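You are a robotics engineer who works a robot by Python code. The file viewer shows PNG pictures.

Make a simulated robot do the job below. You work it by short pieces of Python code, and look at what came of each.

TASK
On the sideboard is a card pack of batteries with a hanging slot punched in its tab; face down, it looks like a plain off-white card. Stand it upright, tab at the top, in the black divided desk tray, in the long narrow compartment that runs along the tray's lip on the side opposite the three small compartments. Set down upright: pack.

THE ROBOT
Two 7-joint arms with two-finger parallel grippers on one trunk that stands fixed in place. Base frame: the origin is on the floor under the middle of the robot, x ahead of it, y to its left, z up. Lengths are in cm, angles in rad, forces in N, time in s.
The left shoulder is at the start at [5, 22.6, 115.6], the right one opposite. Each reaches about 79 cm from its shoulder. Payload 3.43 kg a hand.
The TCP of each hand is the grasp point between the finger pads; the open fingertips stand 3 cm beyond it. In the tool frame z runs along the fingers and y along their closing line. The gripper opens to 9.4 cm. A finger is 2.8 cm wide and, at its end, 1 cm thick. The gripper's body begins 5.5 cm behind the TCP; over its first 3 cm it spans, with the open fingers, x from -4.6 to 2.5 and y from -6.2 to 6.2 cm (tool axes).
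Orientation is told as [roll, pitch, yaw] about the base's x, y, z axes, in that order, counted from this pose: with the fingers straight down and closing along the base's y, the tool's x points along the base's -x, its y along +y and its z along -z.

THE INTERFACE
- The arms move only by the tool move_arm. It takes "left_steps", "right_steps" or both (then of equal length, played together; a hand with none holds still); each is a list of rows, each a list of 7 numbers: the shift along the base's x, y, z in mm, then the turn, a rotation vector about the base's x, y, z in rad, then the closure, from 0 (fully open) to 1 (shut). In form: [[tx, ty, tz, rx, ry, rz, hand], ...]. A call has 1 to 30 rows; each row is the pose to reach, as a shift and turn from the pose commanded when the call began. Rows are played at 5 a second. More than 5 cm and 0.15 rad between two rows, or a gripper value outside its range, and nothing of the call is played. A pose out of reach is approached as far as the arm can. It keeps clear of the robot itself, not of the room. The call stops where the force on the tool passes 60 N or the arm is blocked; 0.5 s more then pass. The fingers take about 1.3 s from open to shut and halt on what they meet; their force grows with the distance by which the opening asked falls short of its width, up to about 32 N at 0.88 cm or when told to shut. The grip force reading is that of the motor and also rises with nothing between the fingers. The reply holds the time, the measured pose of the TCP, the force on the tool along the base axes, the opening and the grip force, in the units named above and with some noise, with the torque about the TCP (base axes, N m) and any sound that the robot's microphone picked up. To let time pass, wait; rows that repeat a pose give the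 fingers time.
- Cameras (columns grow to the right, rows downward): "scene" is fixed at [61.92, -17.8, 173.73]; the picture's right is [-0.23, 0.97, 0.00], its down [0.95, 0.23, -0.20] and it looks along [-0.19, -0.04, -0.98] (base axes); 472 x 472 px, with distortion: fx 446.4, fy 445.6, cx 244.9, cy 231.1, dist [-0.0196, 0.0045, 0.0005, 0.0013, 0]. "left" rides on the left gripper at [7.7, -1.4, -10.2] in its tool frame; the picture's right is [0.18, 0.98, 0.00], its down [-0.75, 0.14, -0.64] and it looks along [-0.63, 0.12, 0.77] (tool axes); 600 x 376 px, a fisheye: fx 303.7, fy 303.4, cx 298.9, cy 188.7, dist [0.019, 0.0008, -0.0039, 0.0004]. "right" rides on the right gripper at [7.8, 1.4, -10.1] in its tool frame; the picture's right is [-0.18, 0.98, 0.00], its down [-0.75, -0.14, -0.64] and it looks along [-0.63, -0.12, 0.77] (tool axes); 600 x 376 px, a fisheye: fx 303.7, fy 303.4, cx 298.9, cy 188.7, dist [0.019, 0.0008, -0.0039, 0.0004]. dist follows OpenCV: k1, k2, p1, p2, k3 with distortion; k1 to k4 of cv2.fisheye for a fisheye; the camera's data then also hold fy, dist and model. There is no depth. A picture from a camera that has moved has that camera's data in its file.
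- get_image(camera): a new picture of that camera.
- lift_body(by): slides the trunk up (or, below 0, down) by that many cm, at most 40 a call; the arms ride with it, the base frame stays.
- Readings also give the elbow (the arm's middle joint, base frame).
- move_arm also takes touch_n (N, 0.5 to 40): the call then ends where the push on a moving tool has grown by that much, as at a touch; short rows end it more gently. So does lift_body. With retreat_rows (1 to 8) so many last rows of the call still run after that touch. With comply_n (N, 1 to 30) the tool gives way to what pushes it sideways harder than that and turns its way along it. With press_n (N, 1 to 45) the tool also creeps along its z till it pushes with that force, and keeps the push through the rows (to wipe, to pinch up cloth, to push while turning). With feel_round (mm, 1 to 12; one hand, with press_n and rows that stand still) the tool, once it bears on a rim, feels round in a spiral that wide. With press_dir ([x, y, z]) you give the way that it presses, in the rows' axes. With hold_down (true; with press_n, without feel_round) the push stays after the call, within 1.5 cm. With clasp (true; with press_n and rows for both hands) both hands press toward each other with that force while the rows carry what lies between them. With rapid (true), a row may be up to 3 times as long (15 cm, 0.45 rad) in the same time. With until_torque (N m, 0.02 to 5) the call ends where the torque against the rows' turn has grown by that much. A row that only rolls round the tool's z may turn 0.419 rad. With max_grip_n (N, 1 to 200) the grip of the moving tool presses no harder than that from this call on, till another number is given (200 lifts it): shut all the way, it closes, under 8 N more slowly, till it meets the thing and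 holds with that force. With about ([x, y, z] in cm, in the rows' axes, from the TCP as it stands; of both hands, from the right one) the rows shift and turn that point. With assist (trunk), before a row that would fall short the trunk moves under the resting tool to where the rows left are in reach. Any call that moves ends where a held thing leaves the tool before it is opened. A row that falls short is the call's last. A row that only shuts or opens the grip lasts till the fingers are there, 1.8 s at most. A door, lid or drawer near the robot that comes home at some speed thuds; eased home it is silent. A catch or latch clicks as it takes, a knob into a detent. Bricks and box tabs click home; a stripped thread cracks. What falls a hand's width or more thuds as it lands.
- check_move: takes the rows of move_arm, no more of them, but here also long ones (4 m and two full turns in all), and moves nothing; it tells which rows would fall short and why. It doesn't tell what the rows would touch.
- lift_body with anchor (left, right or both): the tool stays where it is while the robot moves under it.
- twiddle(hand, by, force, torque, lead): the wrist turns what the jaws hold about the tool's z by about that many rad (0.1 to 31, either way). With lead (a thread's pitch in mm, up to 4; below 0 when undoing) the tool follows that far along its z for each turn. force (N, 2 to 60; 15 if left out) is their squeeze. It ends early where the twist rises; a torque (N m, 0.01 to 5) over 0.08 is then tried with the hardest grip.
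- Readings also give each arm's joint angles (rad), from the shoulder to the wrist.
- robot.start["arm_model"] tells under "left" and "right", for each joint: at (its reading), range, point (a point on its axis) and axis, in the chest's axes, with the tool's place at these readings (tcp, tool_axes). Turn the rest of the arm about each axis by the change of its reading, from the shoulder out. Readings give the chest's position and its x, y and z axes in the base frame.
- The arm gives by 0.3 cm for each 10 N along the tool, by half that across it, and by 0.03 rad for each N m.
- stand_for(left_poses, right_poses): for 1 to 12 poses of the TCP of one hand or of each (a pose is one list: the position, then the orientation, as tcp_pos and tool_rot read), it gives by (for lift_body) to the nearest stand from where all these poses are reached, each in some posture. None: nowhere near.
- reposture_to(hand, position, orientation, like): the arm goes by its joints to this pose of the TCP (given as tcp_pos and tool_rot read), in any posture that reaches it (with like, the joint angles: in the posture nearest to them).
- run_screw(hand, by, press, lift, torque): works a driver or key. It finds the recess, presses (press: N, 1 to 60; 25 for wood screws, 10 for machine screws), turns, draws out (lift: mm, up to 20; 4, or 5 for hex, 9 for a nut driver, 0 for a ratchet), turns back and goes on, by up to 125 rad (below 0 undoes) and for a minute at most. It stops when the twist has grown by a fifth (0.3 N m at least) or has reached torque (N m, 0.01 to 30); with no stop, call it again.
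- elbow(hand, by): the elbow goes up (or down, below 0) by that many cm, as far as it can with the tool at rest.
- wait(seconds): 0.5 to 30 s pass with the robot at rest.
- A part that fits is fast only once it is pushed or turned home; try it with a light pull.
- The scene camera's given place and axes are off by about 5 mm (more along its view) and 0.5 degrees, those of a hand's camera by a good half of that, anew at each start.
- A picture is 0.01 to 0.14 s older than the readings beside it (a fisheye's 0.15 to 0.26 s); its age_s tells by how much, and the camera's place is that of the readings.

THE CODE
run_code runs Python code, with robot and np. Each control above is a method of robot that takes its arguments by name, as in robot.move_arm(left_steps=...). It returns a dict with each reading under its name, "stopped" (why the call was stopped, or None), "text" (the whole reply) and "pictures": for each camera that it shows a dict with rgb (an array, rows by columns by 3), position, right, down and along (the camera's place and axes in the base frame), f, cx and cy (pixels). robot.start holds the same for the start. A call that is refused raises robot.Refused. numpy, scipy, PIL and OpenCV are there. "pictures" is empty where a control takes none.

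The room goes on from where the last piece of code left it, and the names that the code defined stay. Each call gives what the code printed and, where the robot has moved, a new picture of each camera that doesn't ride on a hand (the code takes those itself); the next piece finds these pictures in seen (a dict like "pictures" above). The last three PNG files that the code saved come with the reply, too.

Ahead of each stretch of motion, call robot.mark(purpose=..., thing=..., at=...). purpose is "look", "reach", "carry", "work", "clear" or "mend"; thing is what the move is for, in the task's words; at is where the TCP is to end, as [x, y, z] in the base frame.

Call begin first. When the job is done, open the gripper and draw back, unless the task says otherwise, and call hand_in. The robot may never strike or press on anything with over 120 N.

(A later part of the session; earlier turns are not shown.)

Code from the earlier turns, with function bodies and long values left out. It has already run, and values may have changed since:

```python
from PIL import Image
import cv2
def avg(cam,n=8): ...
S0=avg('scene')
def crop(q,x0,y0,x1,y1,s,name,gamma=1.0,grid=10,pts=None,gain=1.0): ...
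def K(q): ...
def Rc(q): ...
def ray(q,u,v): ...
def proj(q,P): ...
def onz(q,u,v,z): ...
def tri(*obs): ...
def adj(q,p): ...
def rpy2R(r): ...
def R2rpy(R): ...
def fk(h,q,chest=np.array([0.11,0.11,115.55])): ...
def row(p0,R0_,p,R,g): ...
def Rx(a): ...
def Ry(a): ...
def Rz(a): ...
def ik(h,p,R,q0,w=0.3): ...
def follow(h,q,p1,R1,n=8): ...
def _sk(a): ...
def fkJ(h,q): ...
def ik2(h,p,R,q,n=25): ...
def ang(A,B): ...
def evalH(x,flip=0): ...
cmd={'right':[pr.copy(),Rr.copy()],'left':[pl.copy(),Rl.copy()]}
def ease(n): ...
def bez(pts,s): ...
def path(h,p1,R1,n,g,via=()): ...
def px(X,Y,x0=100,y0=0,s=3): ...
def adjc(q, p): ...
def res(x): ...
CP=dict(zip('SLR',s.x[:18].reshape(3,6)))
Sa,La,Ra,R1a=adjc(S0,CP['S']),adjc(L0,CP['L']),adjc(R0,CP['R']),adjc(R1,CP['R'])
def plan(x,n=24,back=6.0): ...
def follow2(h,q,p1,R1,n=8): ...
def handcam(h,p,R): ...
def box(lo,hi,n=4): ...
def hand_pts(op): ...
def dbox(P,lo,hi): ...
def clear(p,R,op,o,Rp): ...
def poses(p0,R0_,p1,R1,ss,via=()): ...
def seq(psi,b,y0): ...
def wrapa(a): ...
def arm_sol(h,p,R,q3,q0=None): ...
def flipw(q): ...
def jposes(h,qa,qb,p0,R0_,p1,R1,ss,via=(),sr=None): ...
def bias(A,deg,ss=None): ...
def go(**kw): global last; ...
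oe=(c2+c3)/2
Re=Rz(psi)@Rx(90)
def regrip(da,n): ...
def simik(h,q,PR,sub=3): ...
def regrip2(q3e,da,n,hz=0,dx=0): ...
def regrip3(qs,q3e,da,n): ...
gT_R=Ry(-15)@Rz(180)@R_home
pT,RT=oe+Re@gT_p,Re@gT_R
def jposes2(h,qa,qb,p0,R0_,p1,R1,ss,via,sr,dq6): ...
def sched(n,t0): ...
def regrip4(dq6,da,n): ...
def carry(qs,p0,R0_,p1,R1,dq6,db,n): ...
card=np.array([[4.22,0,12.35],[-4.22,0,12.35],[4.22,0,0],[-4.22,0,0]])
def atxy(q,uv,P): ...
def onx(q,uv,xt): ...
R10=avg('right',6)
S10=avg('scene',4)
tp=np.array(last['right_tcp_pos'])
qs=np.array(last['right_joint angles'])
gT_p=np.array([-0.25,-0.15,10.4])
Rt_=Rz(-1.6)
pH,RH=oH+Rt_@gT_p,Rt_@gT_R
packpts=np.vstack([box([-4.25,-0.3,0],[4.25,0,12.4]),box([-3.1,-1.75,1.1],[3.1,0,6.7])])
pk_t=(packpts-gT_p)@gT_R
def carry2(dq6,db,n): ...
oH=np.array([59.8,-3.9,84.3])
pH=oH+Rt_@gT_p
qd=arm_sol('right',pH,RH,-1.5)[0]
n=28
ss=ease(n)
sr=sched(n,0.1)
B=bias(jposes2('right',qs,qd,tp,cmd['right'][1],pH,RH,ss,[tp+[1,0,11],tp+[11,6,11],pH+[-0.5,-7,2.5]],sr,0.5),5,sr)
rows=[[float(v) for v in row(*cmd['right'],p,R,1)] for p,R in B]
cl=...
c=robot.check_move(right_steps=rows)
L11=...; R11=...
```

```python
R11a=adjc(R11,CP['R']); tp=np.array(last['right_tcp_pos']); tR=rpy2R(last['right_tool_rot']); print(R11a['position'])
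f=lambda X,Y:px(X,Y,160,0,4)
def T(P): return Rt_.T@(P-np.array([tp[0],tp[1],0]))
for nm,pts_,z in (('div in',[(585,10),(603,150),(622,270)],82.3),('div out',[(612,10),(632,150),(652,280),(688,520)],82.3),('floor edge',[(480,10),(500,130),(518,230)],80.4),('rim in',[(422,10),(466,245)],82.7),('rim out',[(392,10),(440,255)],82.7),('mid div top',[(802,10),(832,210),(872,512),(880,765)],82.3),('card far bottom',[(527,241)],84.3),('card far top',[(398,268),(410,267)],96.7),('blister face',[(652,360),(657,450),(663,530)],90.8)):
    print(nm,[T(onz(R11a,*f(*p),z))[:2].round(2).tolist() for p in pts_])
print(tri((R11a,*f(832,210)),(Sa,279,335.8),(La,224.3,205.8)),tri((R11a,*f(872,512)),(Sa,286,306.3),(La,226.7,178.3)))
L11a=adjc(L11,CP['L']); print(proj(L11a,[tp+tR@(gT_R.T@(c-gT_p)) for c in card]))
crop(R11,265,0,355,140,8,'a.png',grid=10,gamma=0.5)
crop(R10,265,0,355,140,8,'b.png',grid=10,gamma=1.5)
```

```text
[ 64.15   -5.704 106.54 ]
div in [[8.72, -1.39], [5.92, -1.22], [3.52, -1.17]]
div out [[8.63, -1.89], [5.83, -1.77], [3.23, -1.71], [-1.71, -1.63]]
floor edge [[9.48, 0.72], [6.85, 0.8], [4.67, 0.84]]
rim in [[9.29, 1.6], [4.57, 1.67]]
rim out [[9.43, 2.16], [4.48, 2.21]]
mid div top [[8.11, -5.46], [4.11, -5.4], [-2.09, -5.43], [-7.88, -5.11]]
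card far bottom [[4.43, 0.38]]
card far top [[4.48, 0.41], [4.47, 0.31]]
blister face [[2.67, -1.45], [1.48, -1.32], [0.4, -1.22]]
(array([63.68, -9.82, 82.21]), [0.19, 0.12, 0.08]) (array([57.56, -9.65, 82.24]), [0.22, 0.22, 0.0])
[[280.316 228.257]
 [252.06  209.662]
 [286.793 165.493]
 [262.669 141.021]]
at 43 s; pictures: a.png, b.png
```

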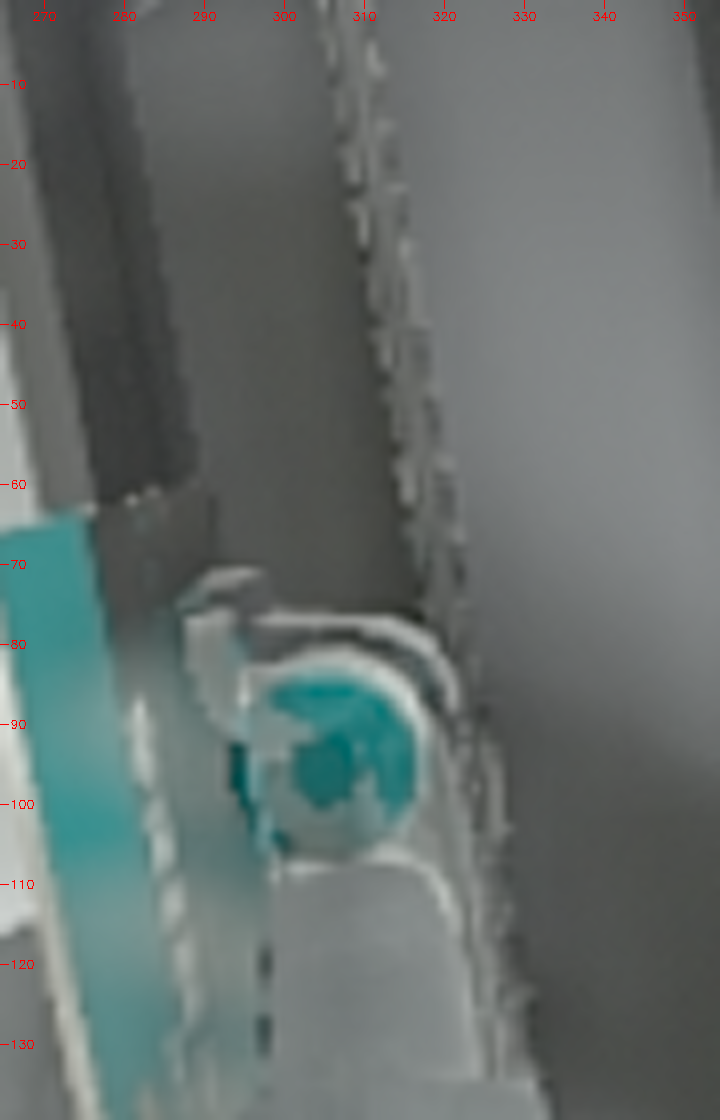

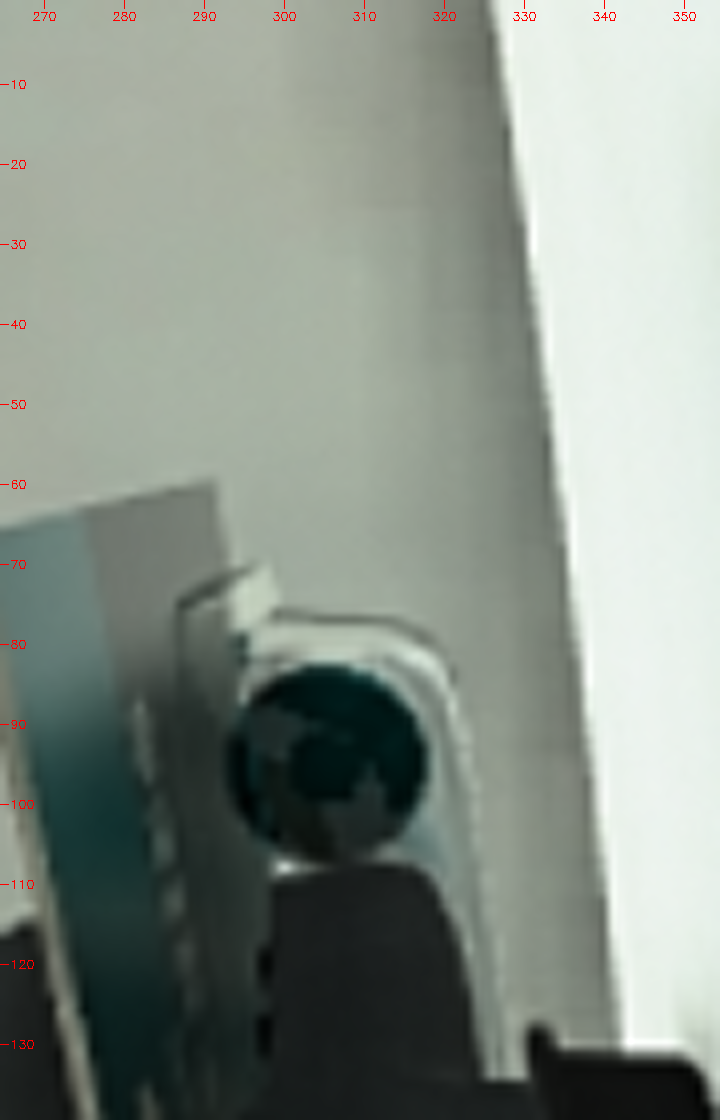

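```python
def rectify(q,z,xr,yr,s=40,org=None):
    org=np.array([tp[0],tp[1],0]) if org is None else org
    xs=np.arange(xr[0],xr[1],1/s); ys=np.arange(yr[0],yr[1],1/s); X,Y=np.meshgrid(xs,ys,indexing='ij')
    P=np.c_[X.ravel(),Y.ravel(),np.full(X.size,z)]@Rt_.T+org; uv=proj(q,P).astype(np.float32)
    return cv2.remap(q['rgb'].astype(np.float32),uv[:,0].reshape(X.shape),uv[:,1].reshape(X.shape),cv2.INTER_CUBIC),xs,ys
def show(ims,name,gamma=0.55):
    out=[]
    for im,xs,ys in ims:
        a=np.ascontiguousarray((np.clip(im/255,0,1)**gamma*255).astype(np.uint8))
        for y in range(int(np.ceil(ys[0])),int(ys[-1])+1):
            X=int(np.argmin(abs(ys-y))); a[::8,X]=(255,0,0); cv2.putText(a,str(y),(X,12),0,0.4,(255,0,0),1)
        for x in range(int(np.ceil(xs[0])),int(xs[-1])+1): cv2.putText(a,str(x),(0,int(np.argmin(abs(xs-x)))+4),0,0.4,(255,255,0),1)
        out.append(a)
    Image.fromarray(np.hstack(out)).save(name)
R10as=dict(R11a); R10as['rgb']=R10['rgb']
show([rectify(R11a,82.3,(-8,9),(-6.5,3),60),rectify(R10as,90.9,(-8,9),(-2.5,1.5),60),rectify(R11a,96.7,(-8,9),(-1.5,1.5),60)],'a.png')
im,xs,ys=rectify(R11a,96.7,(0,5),(-0.5,1),100)
for x in (1.2,2,3,4,4.3):
    pr_=im[abs(xs-x)<0.1].mean(0)[:,0]; print('card',x,ys[pr_.argmax()].round(2))
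im,xs,ys=rectify(R11a,82.7,(3,10),(1,3),100)
for x in (4.8,6,7,8,9):
    pr_=im[abs(xs-x)<0.2].mean((0,2)); print('rim',x,ys[np.diff(pr_).argmax()].round(2))
```

```text
card 1.2 0.38
card 2 0.37
card 3 0.84
card 4 0.36
card 4.3 0.37
rim 4.8 2.23
rim 6 2.2
rim 7 2.19
rim 8 2.18
rim 9 2.17
at 43 s; pictures: a.png
```

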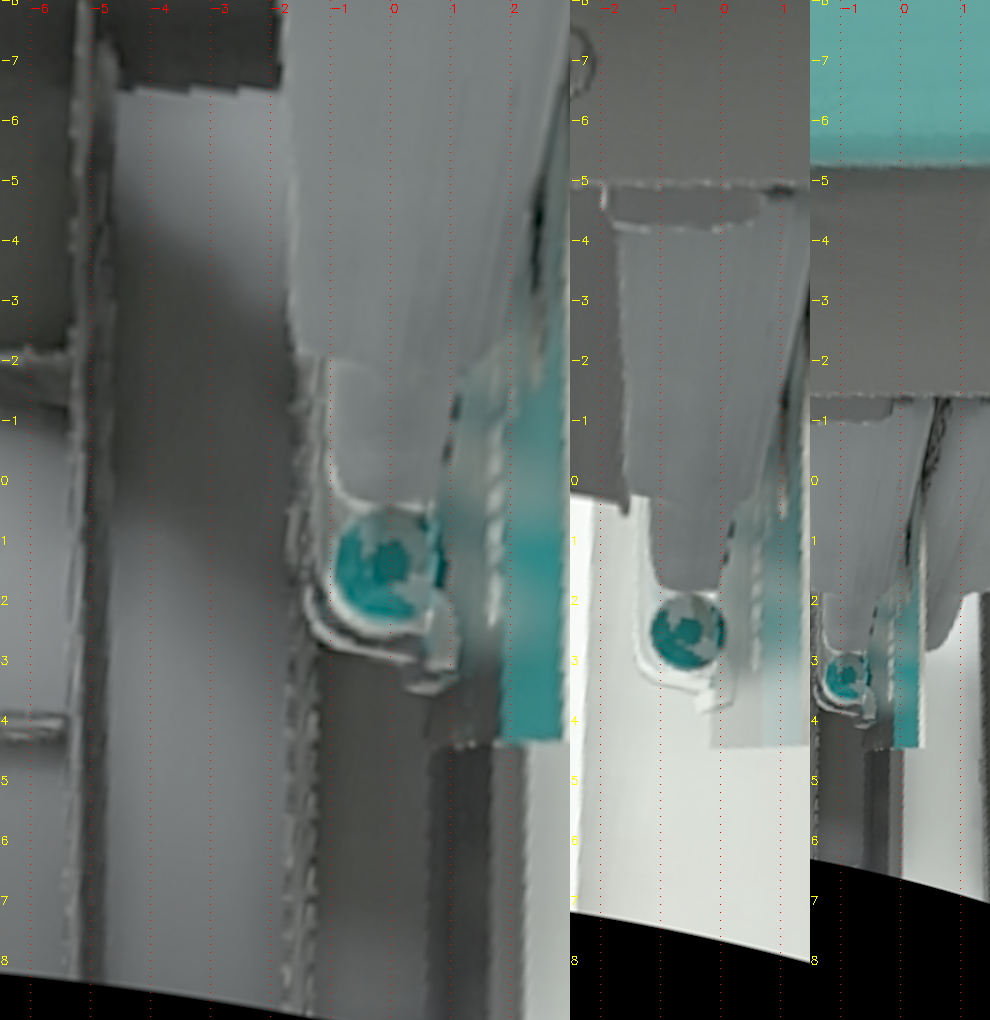

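```python
cmd['right']=[tp.copy(),cmd['right'][1]]
Rf=Rz(-0.6)@cmd['right'][1]
tgt=tp+Rt_@[0,0.40,-3.55]
r=go(right_steps=path('right',tgt,Rf,9,1,via=[tp+Rt_@[0,0.55,-0.8]]),touch_n=2.5)
R12=avg('right',8); crop(R12,200,0,440,240,4,'a.png',grid=20,gamma=0.6)
L12=avg('left',8); crop(L12,190,90,330,250,7,'c.png',grid=20,gamma=0.6)
R12a=adjc(R12,CP['R']); org=np.array([59.66,-4.12,0]); print(R12a['position'])
show([rectify(R12a,82.3,(-8,9),(-6.5,3),60,org),rectify(R12a,87.3,(-8,9),(-2.5,1.5),60,org),rectify(R12a,93.15,(-8,9),(-1.5,1.5),60,org)],'b.png')
```

```text
clock: 45.3
right_tcp_pos: [59.68, -3.49, 91.22]
right_tool_rot: [-0.002, 0.262, 3.106]
right_contact_force: [-0.4, 0.0, -0.5]
right_torque: [0.01, -0.01, 0.04]
right_opening: 0.73
right_gripper_force: 32.6
right_joint angles: [1.772, 0.052, -2.204, 1.065, -1.292, 0.995, 0.983]
right_elbow: [35.05, -22.36, 120.23]
right joints allow a turn about the tool's z of: [2.094, -4.014]
chest position: [0.11, 0.11, 115.55]
[ 64.15   -5.363 103.149]
at 45 s; pictures: scene, a.png, c.png, b.png
```

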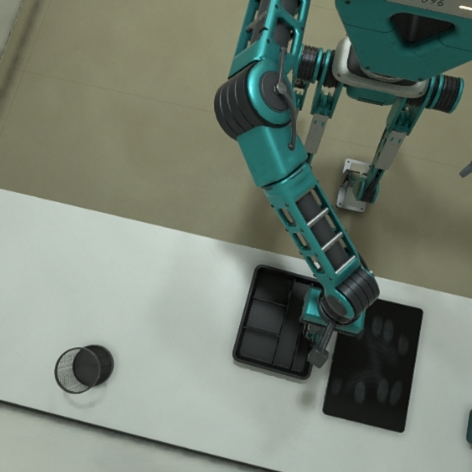

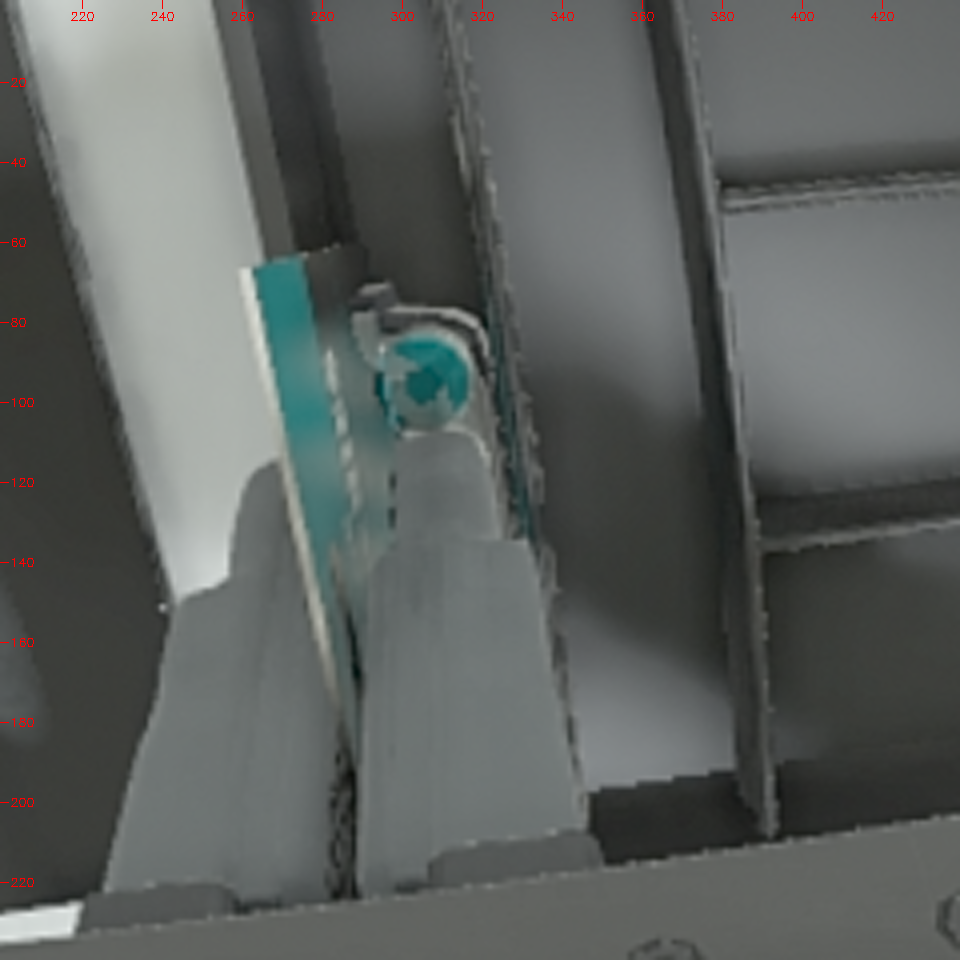

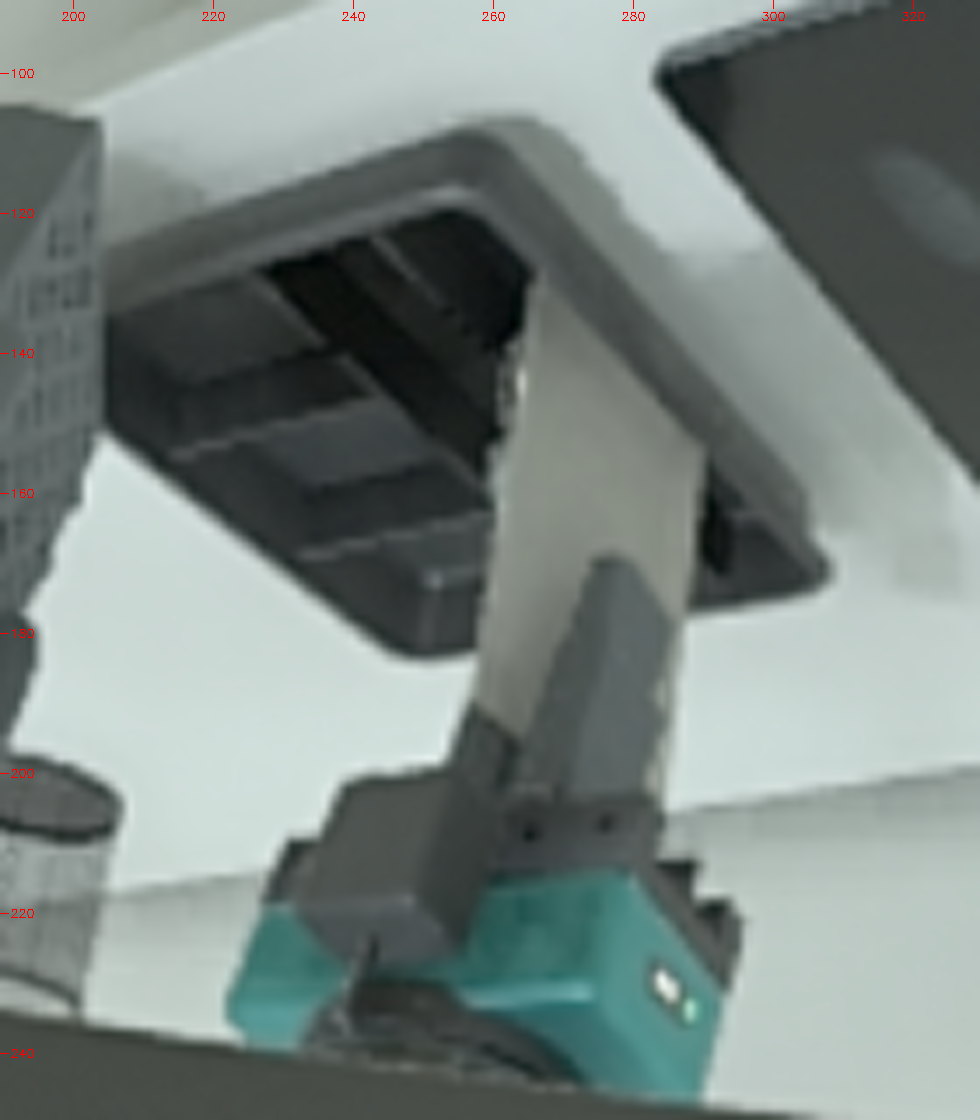

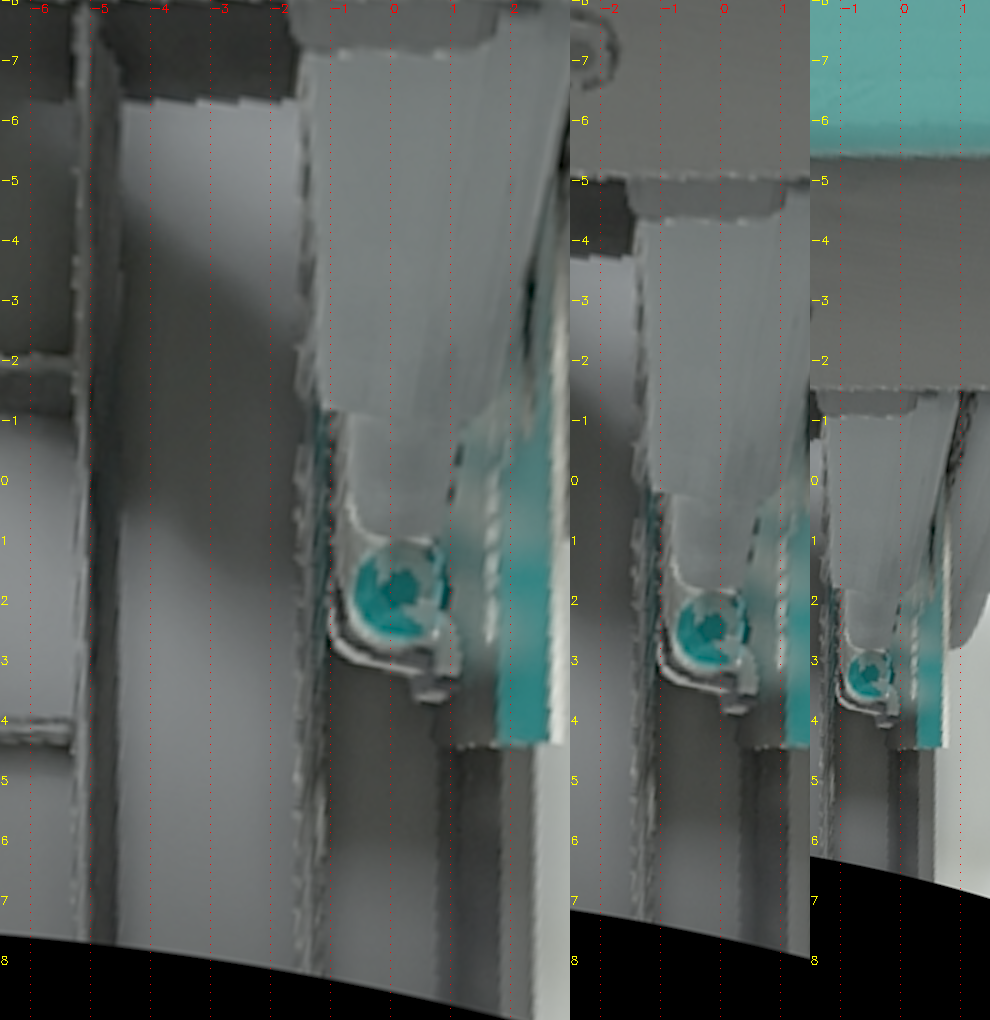

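```python
rows=[[0,-min(2.5,1.0*(i+1)),-1.0*(i+1),0,0,0,1] for i in range(11)]
r=go(right_steps=rows,touch_n=1.8)
R13=avg('right',8); crop(R13,200,0,440,240,4,'a.png',grid=20,gamma=0.6)
L13=avg('left',8); crop(L13,190,90,330,250,7,'c.png',grid=20,gamma=0.6)
R13a=adjc(R13,CP['R']); print(R13a['position'])
show([rectify(R13a,82.3,(-8,9),(-6.5,3),60,org),rectify(R13a,86.8,(-8,9),(-2.5,1.5),60,org),rectify(R13a,92.6,(-8,9),(-1.5,1.5),60,org)],'b.png')
```

```text
clock: 47.0
right_tcp_pos: [59.6, -3.94, 90.62]
right_tool_rot: [-0.002, 0.262, 3.106]
right_contact_force: [-0.9, -0.3, -0.5]
right_torque: [-0.01, -0.02, 0.0]
right_opening: 0.73
right_gripper_force: 31.3
right_joint angles: [1.765, 0.056, -2.21, 1.065, -1.297, 0.988, 0.983]
right_elbow: [35.06, -22.74, 120.5]
right joints allow a turn about the tool's z of: [2.094, -4.014]
chest position: [0.11, 0.11, 115.55]
stopped in row 6 (right hand): the force on the tool changed by as much as was asked; the commanded pose now lies on the row's line, as far along as the tool got
[ 64.129  -5.542 102.57 ]
at 47 s; pictures: scene, a.png, c.png, b.png
```

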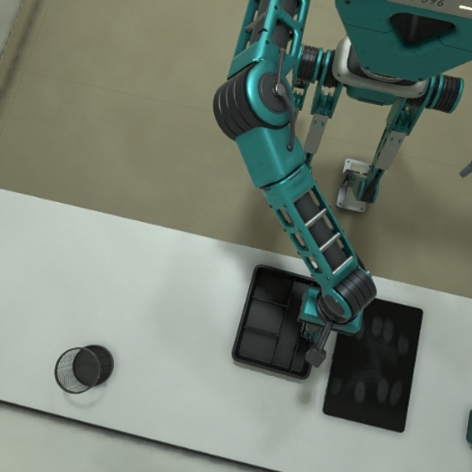

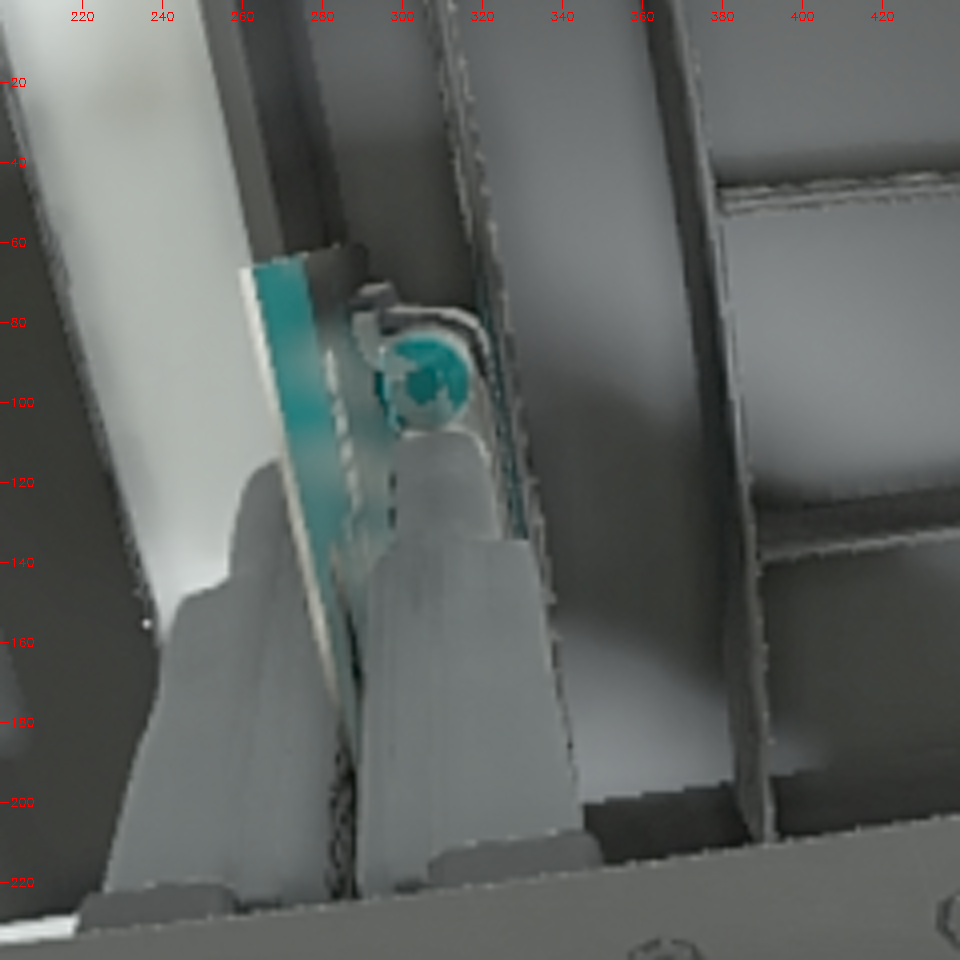

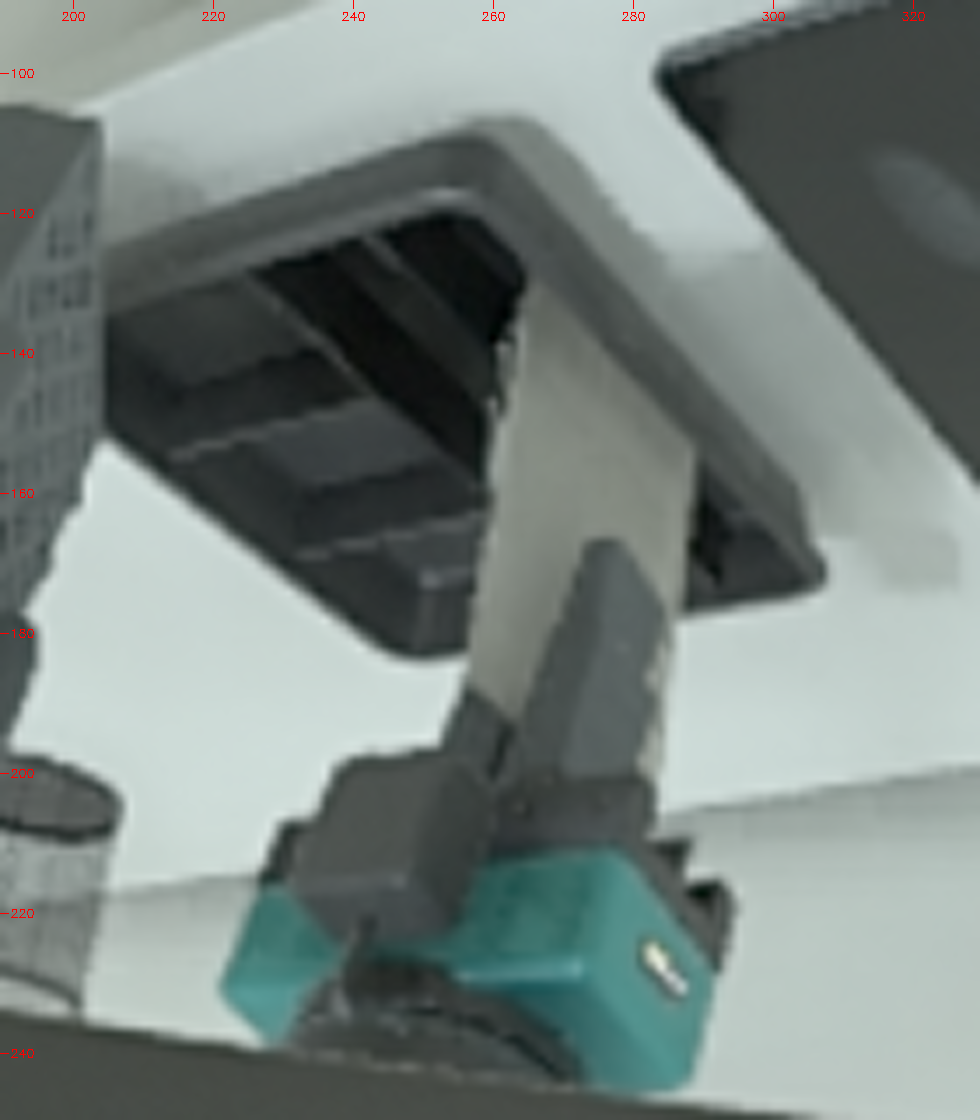

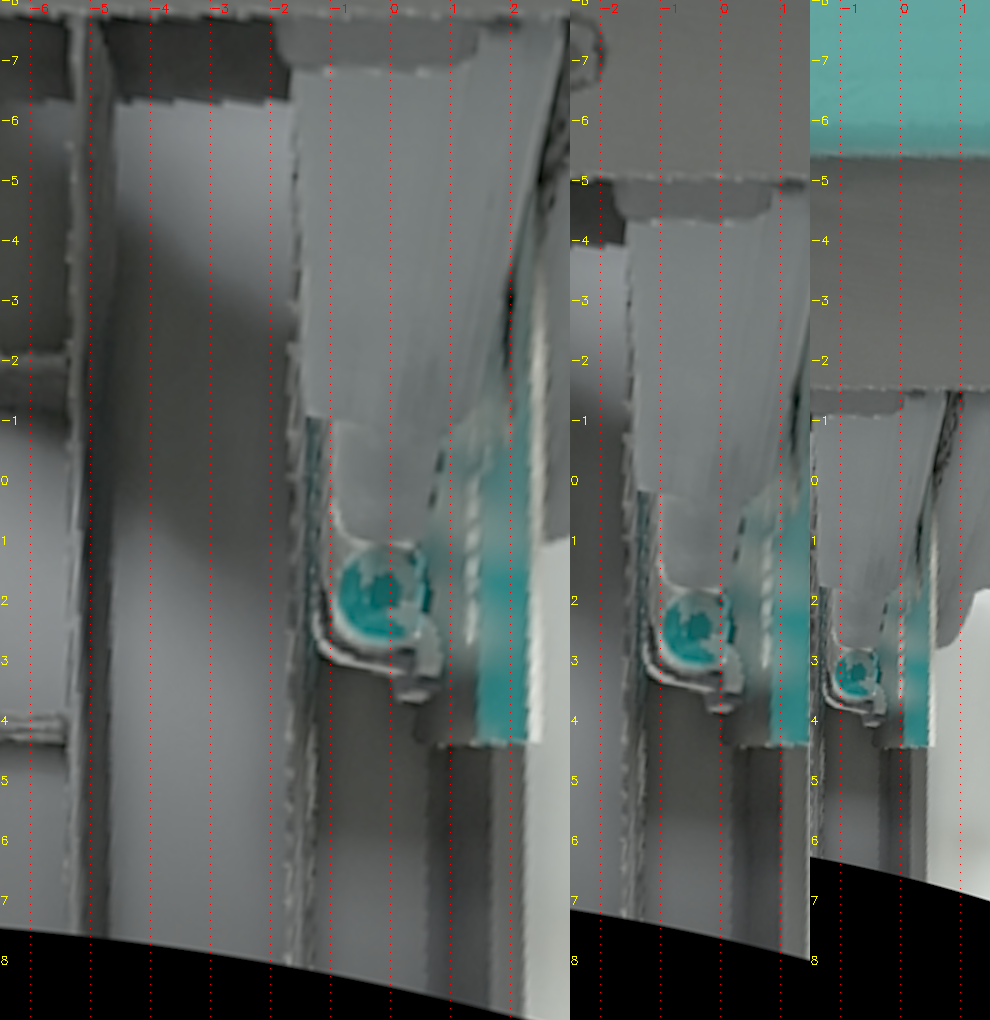

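```python
tp=np.array(last['right_tcp_pos'])
robot.mark(purpose='clear',thing='card pack of batteries',at=[46.0,-20.0,106.0])
r=go(right_steps=[[0,0,0,0,0,0,g] for g in (0.88,0.82,0.72,0.6,0.5)])
R14=avg('right',6); R14=avg('right',6); crop(R14,200,0,440,240,4,'a.png',grid=20,gamma=0.6)
L14=avg('left',8); crop(L14,190,90,330,250,7,'c.png',grid=20,gamma=0.6)
R14a=adjc(R14,CP['R']); print(R14a['position'])
show([rectify(R14a,82.3,(-8,9),(-6.5,3),60,org),rectify(R14a,80.25,(-8,9),(-2.5,1.5),60,org),rectify(R14a,92.6,(-8,9),(-2.5,1.5),60,org)],'b.png')
```

```text
clock: 49.2
right_tcp_pos: [59.61, -3.95, 90.62]
right_tool_rot: [-0.002, 0.262, 3.106]
right_contact_force: [-0.1, -0.3, -0.1]
right_mean force: [-0.05, 0.07, -0.04]
right_torque: [-0.01, 0.0, -0.01]
right_opening: 4.72
right_gripper_force: 0.1
right_joint angles: [1.765, 0.058, -2.21, 1.065, -1.297, 0.988, 0.983]
right_elbow: [35.06, -22.74, 120.5]
right joints allow a turn about the tool's z of: [2.094, -4.014]
chest position: [0.11, 0.11, 115.55]
[ 64.129  -5.552 102.57 ]
at 49 s; pictures: scene, a.png, c.png, b.png
```

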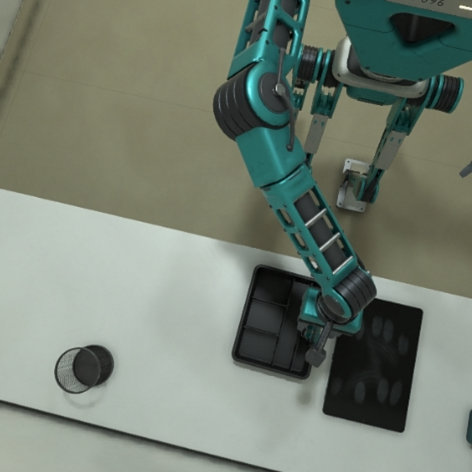

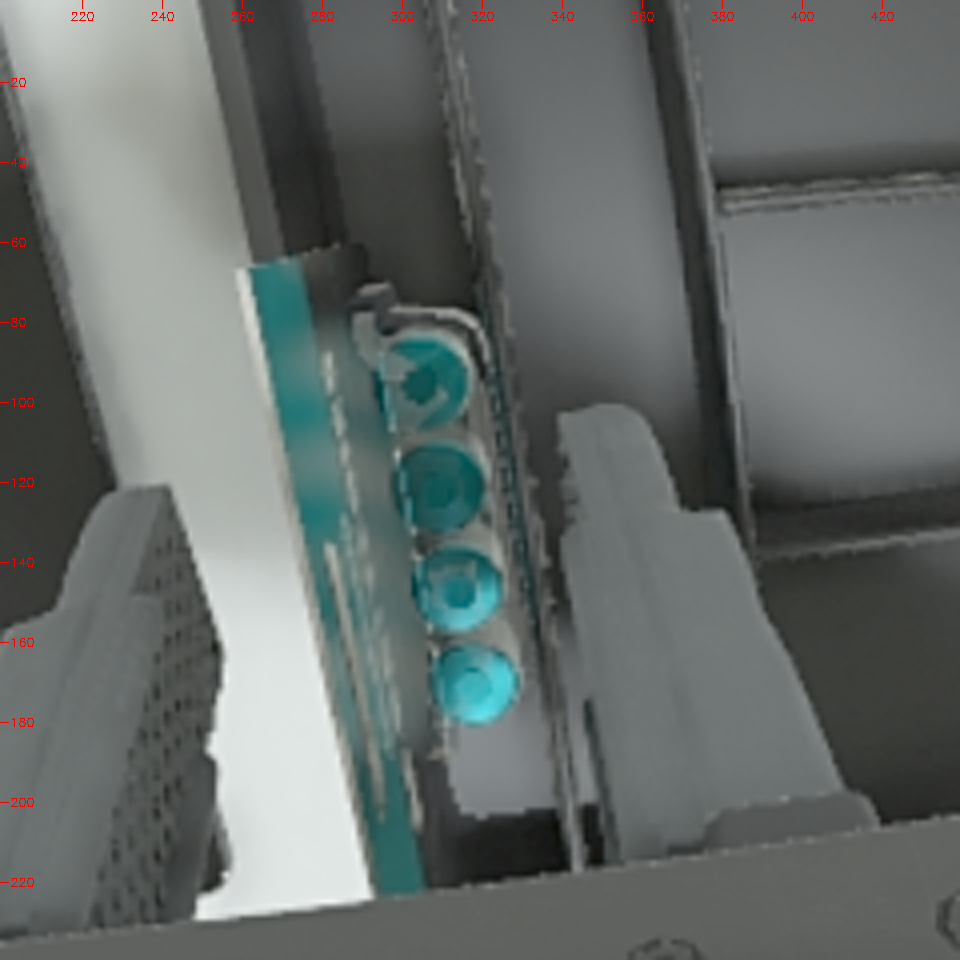

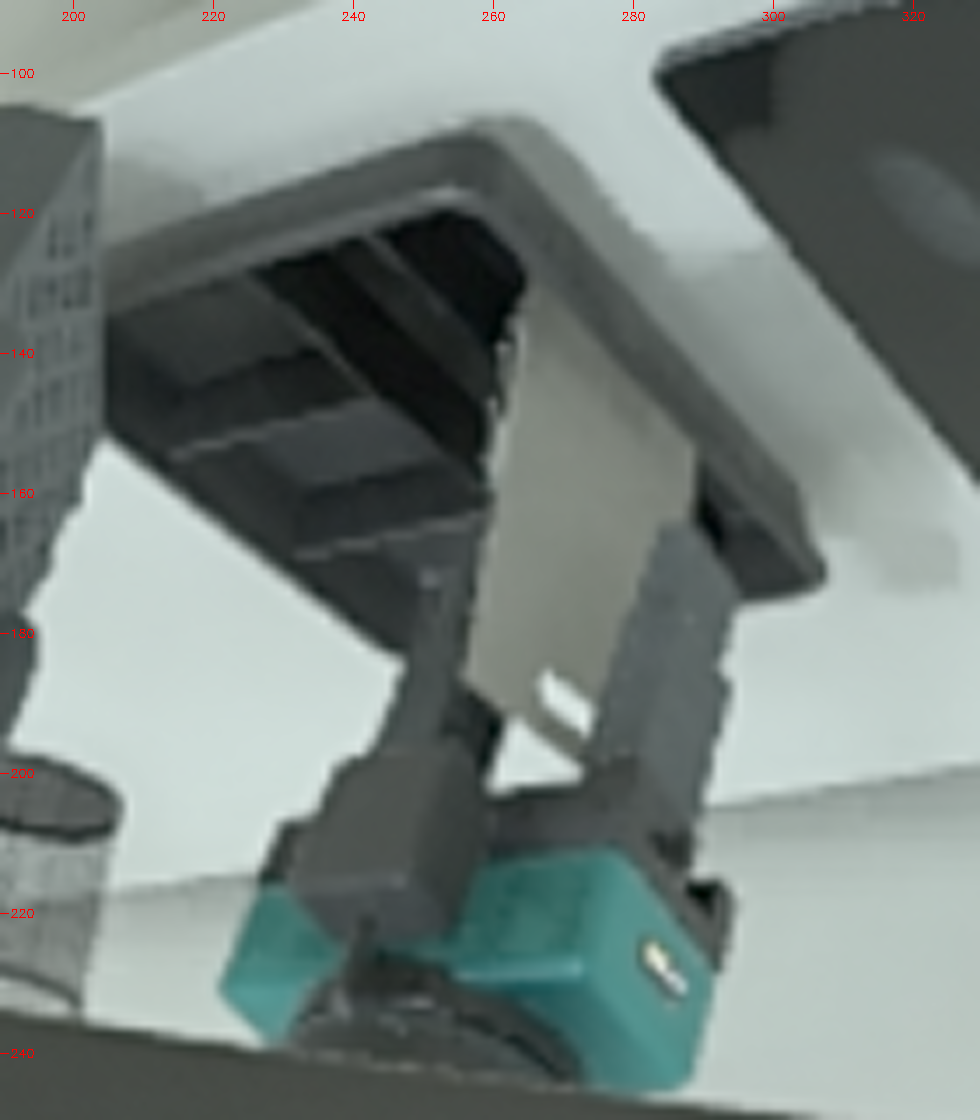

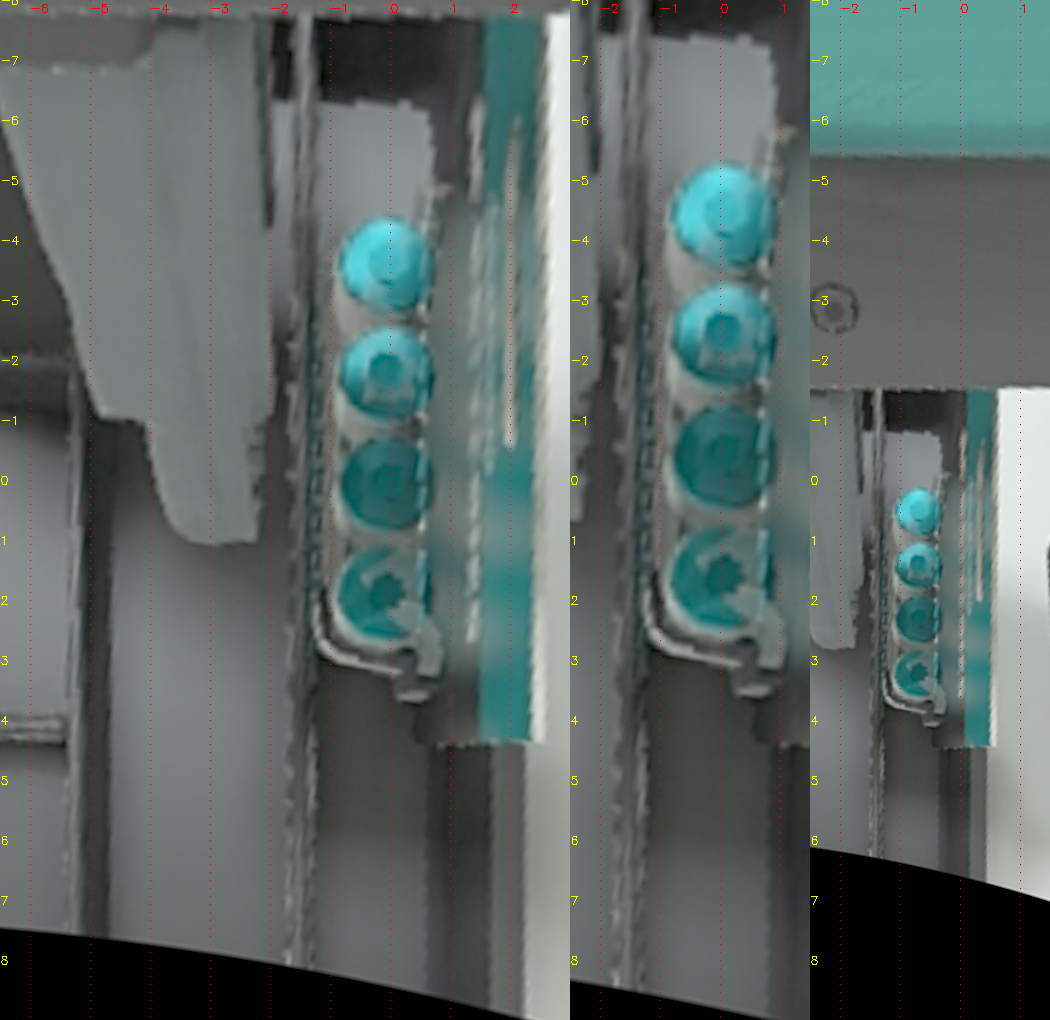

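```python
p0,Rn=cmd['right']; tgt=np.array([48.,-13,104])
n=14
rows=path('right',tgt,Rn,n,np.clip(0.5-0.1*np.arange(1,n+1),0,1),via=[p0+[-1.5,0.05,8],p0+[-4,0.1,13]])
oS=np.array([59.85,-3.7,80.25])
cl=[clear(p0+np.array(w[:3])/10,Rn,4.7,oS,Rz(-2))[1] for w in rows]; print(cl)
c=robot.check_move(right_steps=rows); print(c['text'])
if c['text']=='every row is in reach' and min(cl)>1.5:
    robot.mark(purpose='clear',thing='card pack of batteries',at=[float(v) for v in tgt])
    go(right_steps=rows)
    L15=avg('left',8); crop(L15,190,90,330,250,7,'c.png',grid=20,gamma=0.6)
    S15=avg('scene',8); crop(S15,220,250,400,410,6,'b.png',grid=20,gamma=0.6)
    d=np.abs(S15['rgb']-S0['rgb']).mean(2); Image.fromarray(np.clip(d*4,0,255).astype(np.uint8)).resize((944,944)).save('a.png')
```

```text
[np.float64(2.1), np.float64(2.1), np.float64(2.1), np.float64(2.0), np.float64(2.0), np.float64(3.0), np.float64(4.3), np.float64(5.8), np.float64(7.1), np.float64(8.4), np.float64(9.6), np.float64(10.7), np.float64(11.6), np.float64(11.9)]
every row is in reach
clock: 52.4
right_tcp_pos: [47.95, -13.03, 104.1]
right_tool_rot: [-0.002, 0.263, 3.1]
right_contact_force: [0.4, 0.6, -0.9]
right_torque: [-0.03, -0.02, -0.01]
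right_opening: 9.38
right_gripper_force: 0.1
right_joint angles: [2.244, 0.503, -2.204, 1.82, -1.299, 1.1, 1.176]
right_elbow: [27.13, -36.0, 131.7]
right joints allow a turn about the tool's z of: [1.92, -4.189]
chest position: [0.11, 0.11, 115.51]
at 52 s; pictures: scene, c.png, b.png, a.png
```

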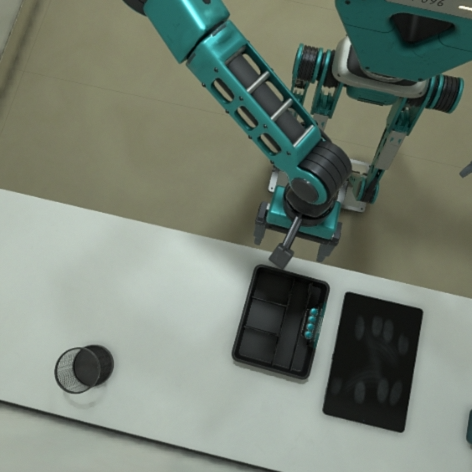

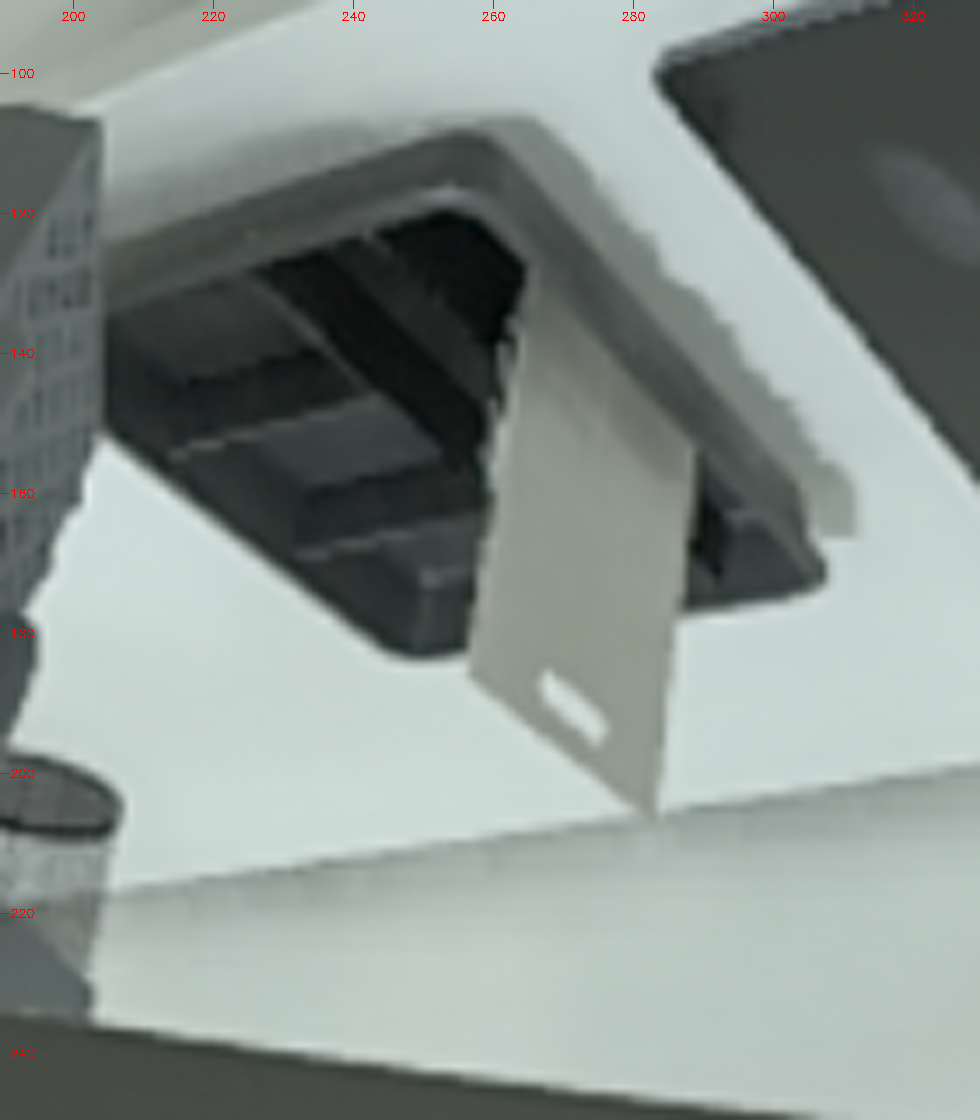

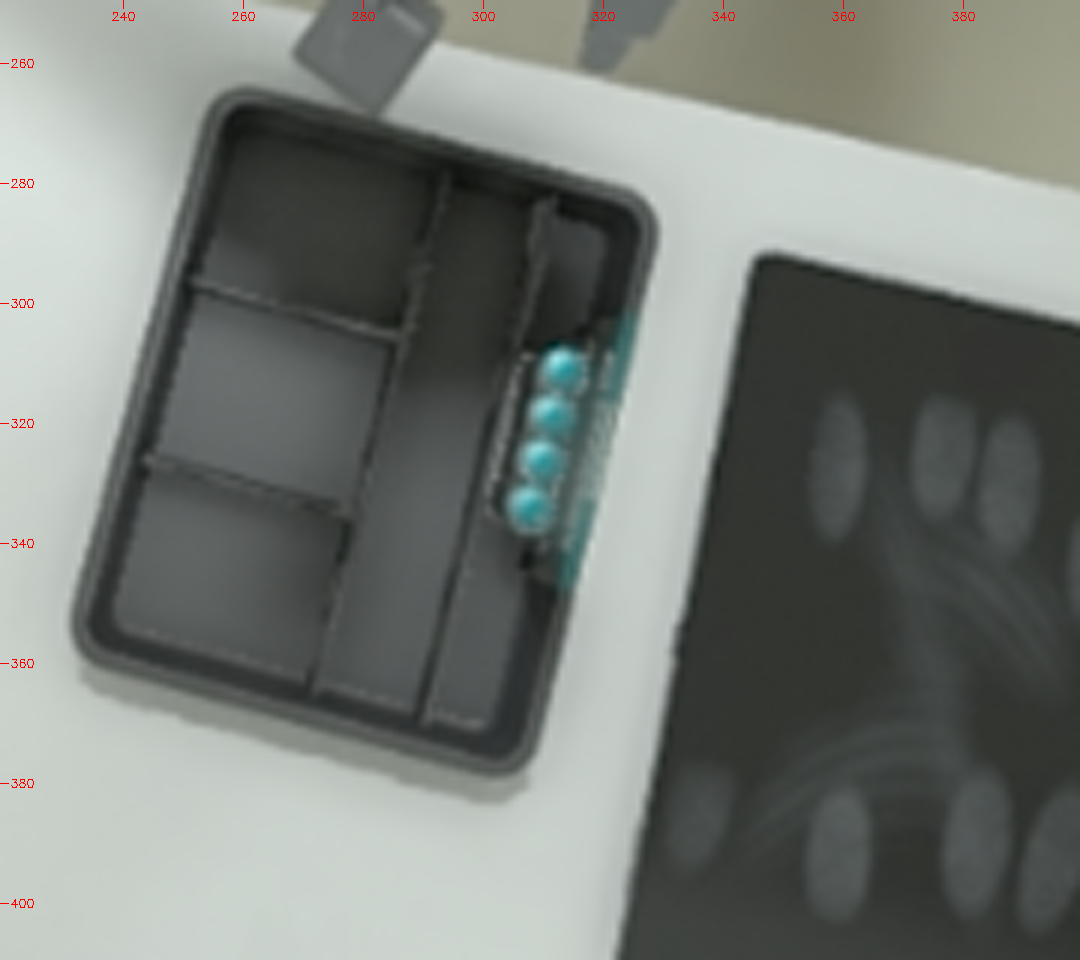

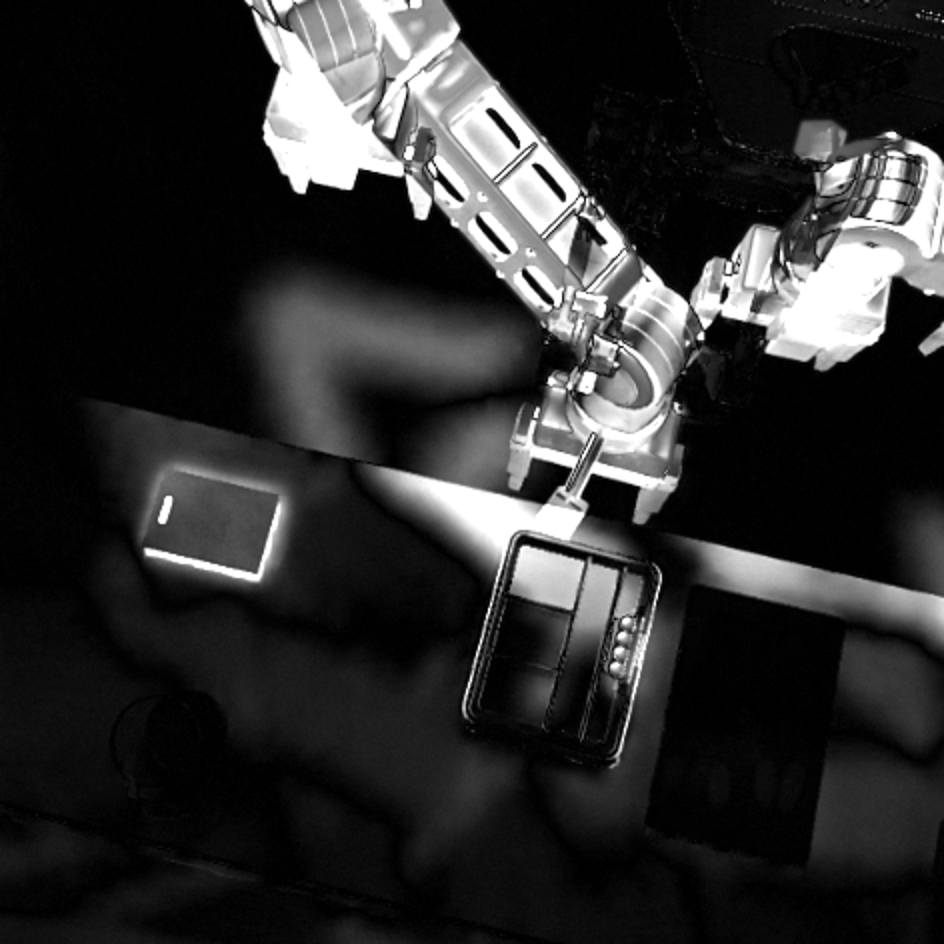

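Request:
hand_in()

```text
Handed in.
```

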